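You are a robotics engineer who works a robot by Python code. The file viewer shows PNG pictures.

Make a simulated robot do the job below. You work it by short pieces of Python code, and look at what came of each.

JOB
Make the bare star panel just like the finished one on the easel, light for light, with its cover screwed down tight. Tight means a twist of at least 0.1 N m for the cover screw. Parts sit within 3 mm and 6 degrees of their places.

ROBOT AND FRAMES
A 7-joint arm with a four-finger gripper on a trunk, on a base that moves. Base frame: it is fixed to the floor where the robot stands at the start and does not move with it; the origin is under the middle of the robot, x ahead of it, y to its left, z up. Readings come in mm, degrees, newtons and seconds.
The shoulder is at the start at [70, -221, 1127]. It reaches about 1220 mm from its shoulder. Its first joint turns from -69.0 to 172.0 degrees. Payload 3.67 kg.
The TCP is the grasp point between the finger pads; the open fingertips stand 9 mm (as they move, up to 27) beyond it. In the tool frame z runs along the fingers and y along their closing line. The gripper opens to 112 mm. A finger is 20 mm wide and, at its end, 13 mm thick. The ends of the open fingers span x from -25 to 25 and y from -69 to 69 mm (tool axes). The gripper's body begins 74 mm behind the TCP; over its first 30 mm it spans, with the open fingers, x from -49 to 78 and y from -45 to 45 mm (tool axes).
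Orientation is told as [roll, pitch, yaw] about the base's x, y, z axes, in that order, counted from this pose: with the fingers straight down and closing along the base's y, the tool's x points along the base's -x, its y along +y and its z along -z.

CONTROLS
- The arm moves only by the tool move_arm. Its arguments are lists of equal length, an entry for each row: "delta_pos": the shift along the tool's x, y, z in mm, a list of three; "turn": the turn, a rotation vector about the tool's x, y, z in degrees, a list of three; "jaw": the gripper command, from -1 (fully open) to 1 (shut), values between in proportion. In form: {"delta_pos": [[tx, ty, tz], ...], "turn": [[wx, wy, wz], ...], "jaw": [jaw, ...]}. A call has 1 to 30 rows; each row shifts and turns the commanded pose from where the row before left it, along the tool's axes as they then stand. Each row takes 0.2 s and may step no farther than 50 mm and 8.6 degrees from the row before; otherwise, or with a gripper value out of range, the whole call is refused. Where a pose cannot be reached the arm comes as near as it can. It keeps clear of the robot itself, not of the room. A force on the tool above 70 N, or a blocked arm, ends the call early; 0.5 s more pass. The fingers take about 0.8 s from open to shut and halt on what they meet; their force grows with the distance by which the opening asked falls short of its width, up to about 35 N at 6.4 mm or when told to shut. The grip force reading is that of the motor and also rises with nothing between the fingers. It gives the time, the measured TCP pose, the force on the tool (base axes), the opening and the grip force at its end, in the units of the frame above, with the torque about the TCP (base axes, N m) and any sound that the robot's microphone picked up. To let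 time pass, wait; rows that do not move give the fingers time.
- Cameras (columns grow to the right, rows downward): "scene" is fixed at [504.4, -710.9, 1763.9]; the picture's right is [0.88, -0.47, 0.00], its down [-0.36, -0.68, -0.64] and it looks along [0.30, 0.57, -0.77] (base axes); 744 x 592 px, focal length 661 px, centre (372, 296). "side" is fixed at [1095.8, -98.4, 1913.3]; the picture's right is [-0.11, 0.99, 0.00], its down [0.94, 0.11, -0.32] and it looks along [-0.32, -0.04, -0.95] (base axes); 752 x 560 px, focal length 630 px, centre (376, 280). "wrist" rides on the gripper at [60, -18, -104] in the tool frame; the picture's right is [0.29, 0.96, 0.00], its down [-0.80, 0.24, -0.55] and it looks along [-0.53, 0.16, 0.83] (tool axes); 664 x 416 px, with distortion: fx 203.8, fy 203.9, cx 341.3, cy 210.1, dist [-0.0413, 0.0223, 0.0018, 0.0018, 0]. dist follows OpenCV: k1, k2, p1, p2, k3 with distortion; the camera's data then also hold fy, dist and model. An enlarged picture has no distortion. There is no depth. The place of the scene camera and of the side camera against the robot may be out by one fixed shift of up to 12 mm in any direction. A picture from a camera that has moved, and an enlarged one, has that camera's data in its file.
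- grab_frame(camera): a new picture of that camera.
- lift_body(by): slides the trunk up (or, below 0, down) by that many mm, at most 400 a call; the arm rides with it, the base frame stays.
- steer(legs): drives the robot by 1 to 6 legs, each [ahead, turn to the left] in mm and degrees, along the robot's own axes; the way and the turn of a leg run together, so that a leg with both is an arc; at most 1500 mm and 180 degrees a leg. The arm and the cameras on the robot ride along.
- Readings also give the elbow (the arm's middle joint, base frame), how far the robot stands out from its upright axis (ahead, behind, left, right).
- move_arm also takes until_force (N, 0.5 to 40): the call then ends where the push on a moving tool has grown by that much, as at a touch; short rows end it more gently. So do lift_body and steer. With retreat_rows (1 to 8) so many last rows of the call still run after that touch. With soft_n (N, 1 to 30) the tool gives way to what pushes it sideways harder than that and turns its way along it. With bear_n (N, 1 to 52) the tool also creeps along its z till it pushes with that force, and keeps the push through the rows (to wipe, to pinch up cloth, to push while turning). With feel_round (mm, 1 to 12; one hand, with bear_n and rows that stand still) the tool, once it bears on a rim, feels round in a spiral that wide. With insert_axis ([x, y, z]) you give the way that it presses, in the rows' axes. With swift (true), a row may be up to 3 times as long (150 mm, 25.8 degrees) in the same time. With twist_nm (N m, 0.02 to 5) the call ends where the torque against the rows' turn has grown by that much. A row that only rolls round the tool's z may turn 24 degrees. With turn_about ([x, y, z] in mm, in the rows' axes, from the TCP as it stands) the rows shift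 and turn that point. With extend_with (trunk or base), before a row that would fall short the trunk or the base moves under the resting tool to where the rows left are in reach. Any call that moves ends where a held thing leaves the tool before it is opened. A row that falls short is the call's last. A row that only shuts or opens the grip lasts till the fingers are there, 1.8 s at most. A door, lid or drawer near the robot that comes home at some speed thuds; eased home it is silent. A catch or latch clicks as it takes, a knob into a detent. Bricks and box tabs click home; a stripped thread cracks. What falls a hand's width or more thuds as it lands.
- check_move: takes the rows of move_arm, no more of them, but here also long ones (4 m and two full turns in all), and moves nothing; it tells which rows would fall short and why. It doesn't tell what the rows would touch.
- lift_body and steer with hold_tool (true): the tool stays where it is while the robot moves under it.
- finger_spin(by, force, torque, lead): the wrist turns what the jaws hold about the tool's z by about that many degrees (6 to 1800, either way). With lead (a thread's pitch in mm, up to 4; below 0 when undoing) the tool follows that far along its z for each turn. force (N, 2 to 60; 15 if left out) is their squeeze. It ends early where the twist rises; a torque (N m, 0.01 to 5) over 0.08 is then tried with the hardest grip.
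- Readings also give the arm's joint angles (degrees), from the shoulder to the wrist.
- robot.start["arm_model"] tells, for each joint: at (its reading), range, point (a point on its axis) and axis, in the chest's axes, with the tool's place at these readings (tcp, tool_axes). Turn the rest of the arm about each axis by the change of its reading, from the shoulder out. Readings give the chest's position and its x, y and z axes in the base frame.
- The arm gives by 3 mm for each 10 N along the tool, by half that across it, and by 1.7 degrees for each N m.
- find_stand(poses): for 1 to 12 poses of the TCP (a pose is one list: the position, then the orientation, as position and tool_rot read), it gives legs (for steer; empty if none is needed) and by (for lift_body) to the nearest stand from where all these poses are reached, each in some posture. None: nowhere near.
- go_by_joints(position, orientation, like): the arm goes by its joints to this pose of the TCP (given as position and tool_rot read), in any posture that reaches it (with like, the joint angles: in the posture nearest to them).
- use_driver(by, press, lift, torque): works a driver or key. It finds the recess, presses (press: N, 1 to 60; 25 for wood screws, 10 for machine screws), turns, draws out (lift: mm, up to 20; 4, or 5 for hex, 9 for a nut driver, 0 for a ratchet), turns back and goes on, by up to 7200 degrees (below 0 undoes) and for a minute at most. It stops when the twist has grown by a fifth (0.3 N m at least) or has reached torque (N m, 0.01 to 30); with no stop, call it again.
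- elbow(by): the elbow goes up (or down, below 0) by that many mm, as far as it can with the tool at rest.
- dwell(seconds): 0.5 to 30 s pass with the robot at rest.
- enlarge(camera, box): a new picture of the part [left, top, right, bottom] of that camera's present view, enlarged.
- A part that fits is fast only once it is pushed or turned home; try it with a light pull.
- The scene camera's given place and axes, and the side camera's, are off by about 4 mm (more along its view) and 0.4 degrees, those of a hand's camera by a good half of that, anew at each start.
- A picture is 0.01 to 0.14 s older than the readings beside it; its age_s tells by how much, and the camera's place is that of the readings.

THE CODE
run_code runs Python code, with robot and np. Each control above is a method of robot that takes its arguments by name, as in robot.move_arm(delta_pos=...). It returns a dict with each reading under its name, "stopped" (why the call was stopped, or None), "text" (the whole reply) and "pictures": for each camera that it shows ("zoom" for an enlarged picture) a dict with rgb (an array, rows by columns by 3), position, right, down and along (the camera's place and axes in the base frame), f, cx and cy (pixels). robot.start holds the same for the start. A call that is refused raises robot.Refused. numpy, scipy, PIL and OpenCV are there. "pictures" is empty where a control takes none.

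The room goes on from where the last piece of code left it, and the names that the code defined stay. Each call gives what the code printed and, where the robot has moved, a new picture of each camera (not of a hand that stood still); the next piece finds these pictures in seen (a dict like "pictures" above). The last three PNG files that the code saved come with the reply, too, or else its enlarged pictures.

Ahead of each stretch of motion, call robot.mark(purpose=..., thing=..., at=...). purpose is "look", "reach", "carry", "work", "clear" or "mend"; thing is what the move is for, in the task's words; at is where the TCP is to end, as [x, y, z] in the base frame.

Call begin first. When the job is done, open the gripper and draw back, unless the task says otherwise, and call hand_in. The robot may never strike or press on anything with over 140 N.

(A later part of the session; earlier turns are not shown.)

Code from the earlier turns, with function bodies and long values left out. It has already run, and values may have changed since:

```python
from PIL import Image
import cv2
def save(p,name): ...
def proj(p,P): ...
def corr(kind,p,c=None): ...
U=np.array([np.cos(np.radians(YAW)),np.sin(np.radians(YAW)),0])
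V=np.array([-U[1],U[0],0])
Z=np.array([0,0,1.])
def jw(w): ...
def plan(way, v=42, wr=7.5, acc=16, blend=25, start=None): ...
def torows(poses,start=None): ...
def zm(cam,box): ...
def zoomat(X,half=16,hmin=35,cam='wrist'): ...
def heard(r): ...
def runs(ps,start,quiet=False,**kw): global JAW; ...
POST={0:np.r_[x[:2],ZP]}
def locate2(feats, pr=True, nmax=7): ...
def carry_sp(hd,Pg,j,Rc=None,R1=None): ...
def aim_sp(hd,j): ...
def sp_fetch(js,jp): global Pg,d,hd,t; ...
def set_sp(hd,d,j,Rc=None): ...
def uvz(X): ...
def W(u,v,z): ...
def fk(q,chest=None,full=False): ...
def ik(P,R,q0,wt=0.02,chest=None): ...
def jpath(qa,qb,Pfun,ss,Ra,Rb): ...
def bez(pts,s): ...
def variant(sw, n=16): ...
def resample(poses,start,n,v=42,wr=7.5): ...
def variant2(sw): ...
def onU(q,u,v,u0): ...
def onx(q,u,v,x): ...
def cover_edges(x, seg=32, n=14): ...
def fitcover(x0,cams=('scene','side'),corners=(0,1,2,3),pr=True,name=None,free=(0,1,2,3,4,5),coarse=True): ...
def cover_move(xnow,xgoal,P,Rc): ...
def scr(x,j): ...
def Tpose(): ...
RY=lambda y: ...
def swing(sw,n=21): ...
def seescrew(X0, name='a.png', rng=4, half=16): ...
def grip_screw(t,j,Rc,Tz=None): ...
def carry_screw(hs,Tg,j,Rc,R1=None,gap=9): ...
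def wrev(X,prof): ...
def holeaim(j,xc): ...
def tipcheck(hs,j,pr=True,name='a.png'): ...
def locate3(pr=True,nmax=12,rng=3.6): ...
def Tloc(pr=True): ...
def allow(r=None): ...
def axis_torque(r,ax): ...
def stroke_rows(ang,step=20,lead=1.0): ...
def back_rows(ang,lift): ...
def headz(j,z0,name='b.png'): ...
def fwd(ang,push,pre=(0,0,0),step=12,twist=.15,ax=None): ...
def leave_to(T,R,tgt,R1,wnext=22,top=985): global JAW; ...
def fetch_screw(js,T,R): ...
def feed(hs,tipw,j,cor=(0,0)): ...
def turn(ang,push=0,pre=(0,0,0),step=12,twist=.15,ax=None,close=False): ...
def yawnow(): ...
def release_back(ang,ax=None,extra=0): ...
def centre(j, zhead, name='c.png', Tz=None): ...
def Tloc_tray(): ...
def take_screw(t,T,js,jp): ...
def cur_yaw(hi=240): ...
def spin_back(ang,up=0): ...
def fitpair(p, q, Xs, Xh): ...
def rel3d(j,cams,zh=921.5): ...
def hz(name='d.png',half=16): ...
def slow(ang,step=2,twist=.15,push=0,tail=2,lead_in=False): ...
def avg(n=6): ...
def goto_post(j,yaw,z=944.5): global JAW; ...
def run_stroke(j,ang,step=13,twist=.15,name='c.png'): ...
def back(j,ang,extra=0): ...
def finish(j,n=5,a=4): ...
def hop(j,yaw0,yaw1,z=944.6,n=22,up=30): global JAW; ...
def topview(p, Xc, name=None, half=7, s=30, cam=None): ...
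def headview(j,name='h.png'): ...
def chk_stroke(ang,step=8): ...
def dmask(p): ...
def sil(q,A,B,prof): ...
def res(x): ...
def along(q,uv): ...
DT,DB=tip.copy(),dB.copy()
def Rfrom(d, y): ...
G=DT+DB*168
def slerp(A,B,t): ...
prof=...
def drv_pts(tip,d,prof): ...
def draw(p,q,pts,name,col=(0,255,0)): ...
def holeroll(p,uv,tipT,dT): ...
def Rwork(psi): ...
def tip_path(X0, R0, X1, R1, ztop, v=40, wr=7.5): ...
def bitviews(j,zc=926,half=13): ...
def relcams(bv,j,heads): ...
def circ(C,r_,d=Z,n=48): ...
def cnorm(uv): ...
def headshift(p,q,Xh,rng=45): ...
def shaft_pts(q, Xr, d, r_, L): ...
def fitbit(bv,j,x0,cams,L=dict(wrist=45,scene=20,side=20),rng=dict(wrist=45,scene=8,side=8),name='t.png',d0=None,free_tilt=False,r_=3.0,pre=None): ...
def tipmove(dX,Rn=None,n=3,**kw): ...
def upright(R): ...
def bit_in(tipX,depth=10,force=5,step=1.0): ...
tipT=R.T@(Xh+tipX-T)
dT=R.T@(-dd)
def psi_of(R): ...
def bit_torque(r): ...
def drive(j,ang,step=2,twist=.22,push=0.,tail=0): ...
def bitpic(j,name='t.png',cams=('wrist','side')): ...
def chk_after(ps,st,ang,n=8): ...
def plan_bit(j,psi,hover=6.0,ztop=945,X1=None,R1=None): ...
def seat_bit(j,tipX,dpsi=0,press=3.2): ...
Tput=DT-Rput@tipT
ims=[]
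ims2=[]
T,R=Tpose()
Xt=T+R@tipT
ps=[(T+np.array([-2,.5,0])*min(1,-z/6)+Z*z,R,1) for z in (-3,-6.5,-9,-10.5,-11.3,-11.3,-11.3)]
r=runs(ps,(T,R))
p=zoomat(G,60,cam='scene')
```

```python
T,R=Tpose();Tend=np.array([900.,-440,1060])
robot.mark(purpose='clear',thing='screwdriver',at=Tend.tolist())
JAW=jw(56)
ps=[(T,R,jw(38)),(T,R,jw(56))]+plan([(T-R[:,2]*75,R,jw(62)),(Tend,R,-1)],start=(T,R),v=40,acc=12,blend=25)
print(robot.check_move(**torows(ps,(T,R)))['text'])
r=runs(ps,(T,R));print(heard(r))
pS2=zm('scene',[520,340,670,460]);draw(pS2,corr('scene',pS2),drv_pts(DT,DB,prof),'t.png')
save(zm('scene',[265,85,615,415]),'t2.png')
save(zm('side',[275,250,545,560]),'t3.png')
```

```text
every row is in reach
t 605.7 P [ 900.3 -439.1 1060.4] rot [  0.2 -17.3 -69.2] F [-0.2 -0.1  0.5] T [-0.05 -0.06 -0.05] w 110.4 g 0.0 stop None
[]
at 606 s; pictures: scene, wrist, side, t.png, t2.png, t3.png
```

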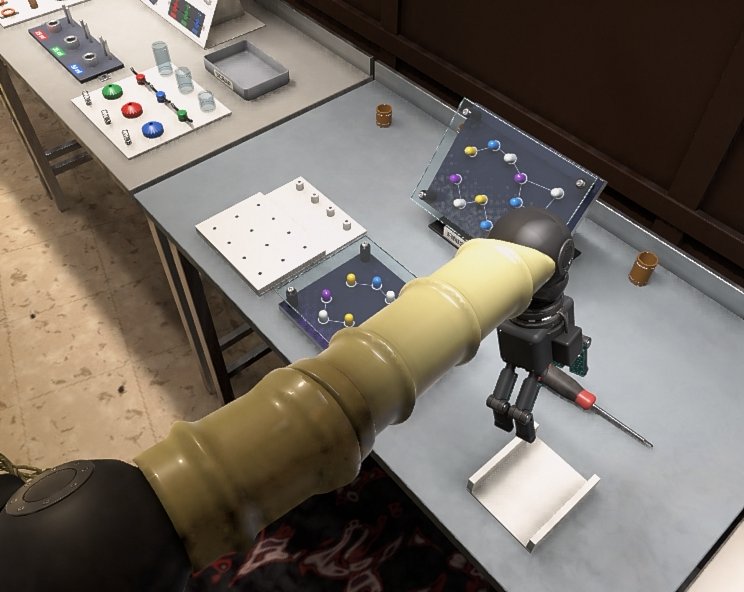

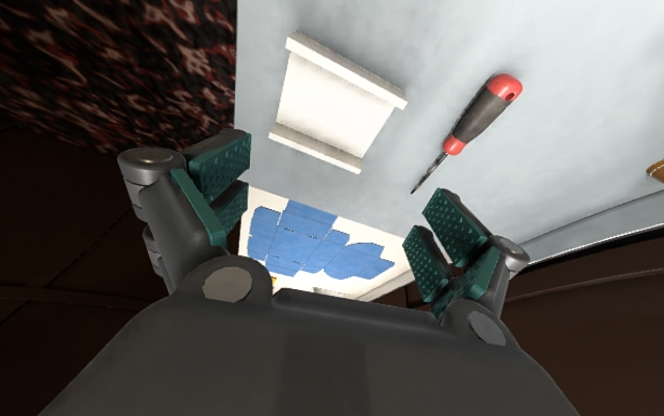

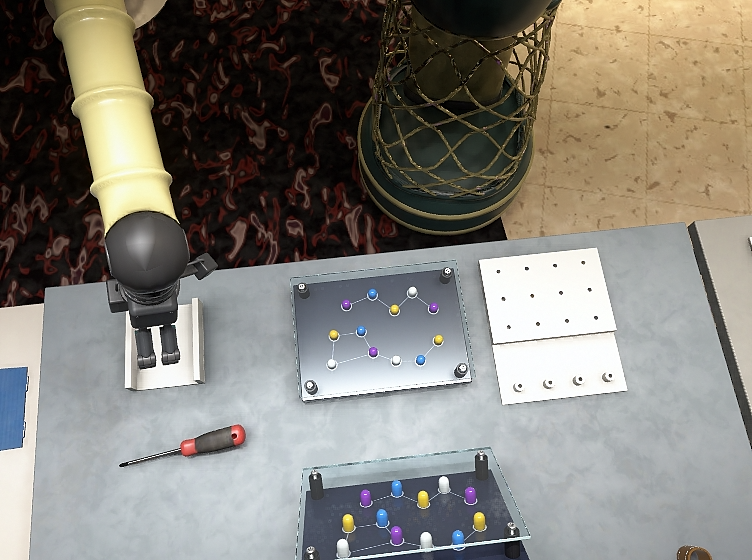

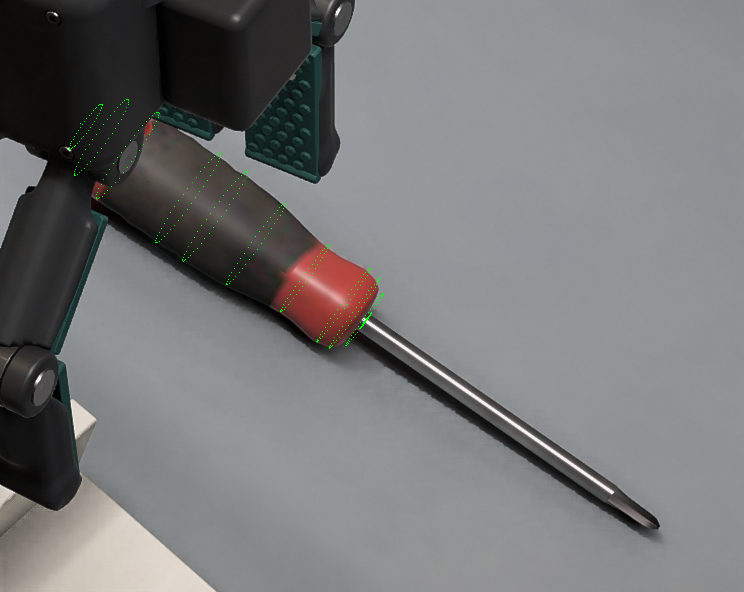

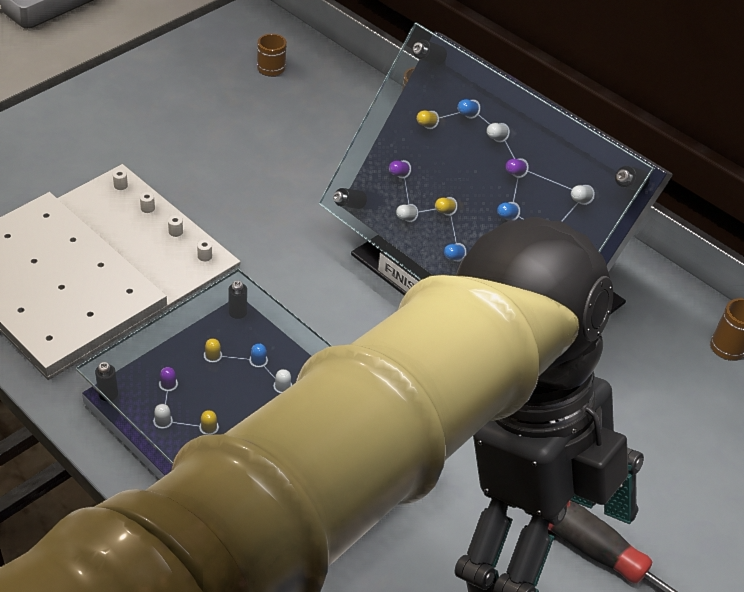

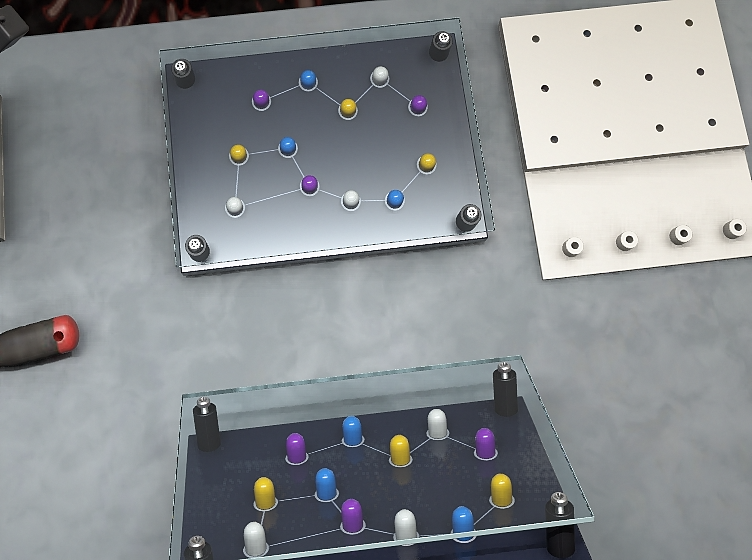

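```python
ims=[]
for j in range(4):
    Xh=np.r_[POST[j][:2],921.];p=zoomat(Xh,12,hmin=10,cam='side');q=corr('side',p)
    ims.append(topview(p,Xh,None,half=12,s=14,cam=q))
Image.fromarray(np.hstack(ims)).save('t1.png')
# cover's outline against the posts, seen from the side camera
ims=[]
for j,(su,sv) in enumerate(((-1,1),(-1,-1),(1,1),(1,-1))):
    Xc=np.r_[POST[j][:2],917.6];p=zoomat(Xc+(U*su+V*sv)*8,24,hmin=10,cam='side');q=corr('side',p)
    d,sc,_=headshift(p,q,np.r_[POST[j][:2],921.],8);q['cx']+=d[0];q['cy']+=d[1]
    C=Xc+(U*su+V*sv)*18;s_=np.linspace(0,30,30)[:,None]
    a=np.ascontiguousarray(np.asarray(p['rgb']).astype(np.uint8))
    for u,v in proj(q,np.r_[C-U*su*s_,C-V*sv*s_]): cv2.circle(a,(int(round(u)),int(round(v))),1,(255,0,0),-1)
    ims.append(cv2.resize(a[30:530,126:626],(360,360)))
Image.fromarray(np.hstack(ims)).save('t2.png')
```

```text
at 606 s; pictures: t1.png, t2.png
```

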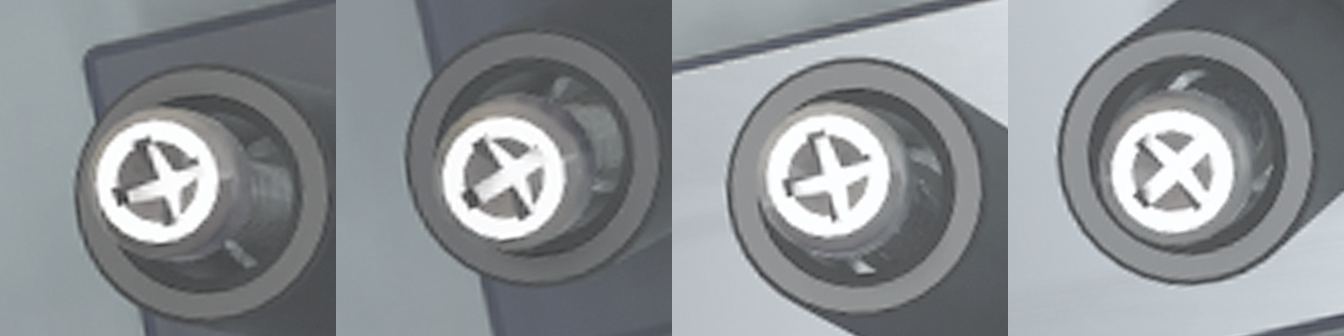

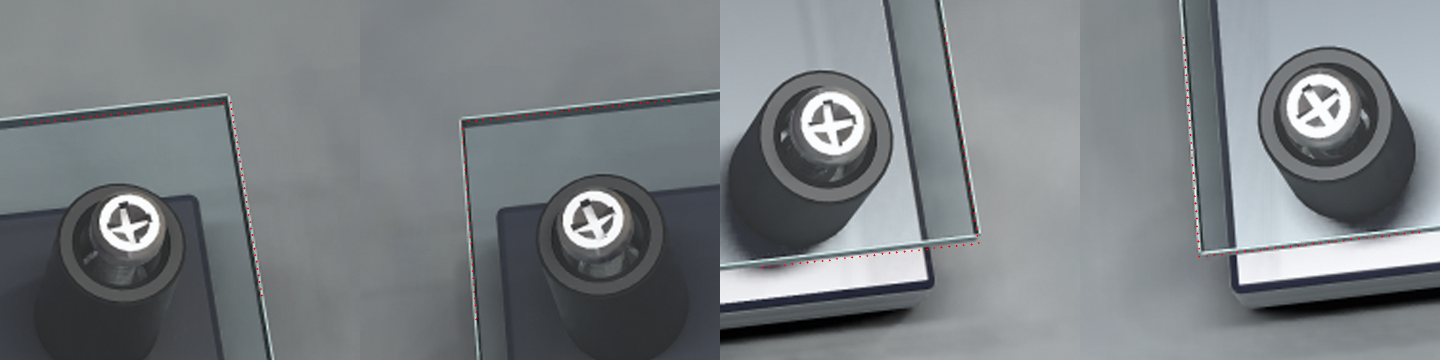

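Request:
hand_in()

```text
Handed in.
```

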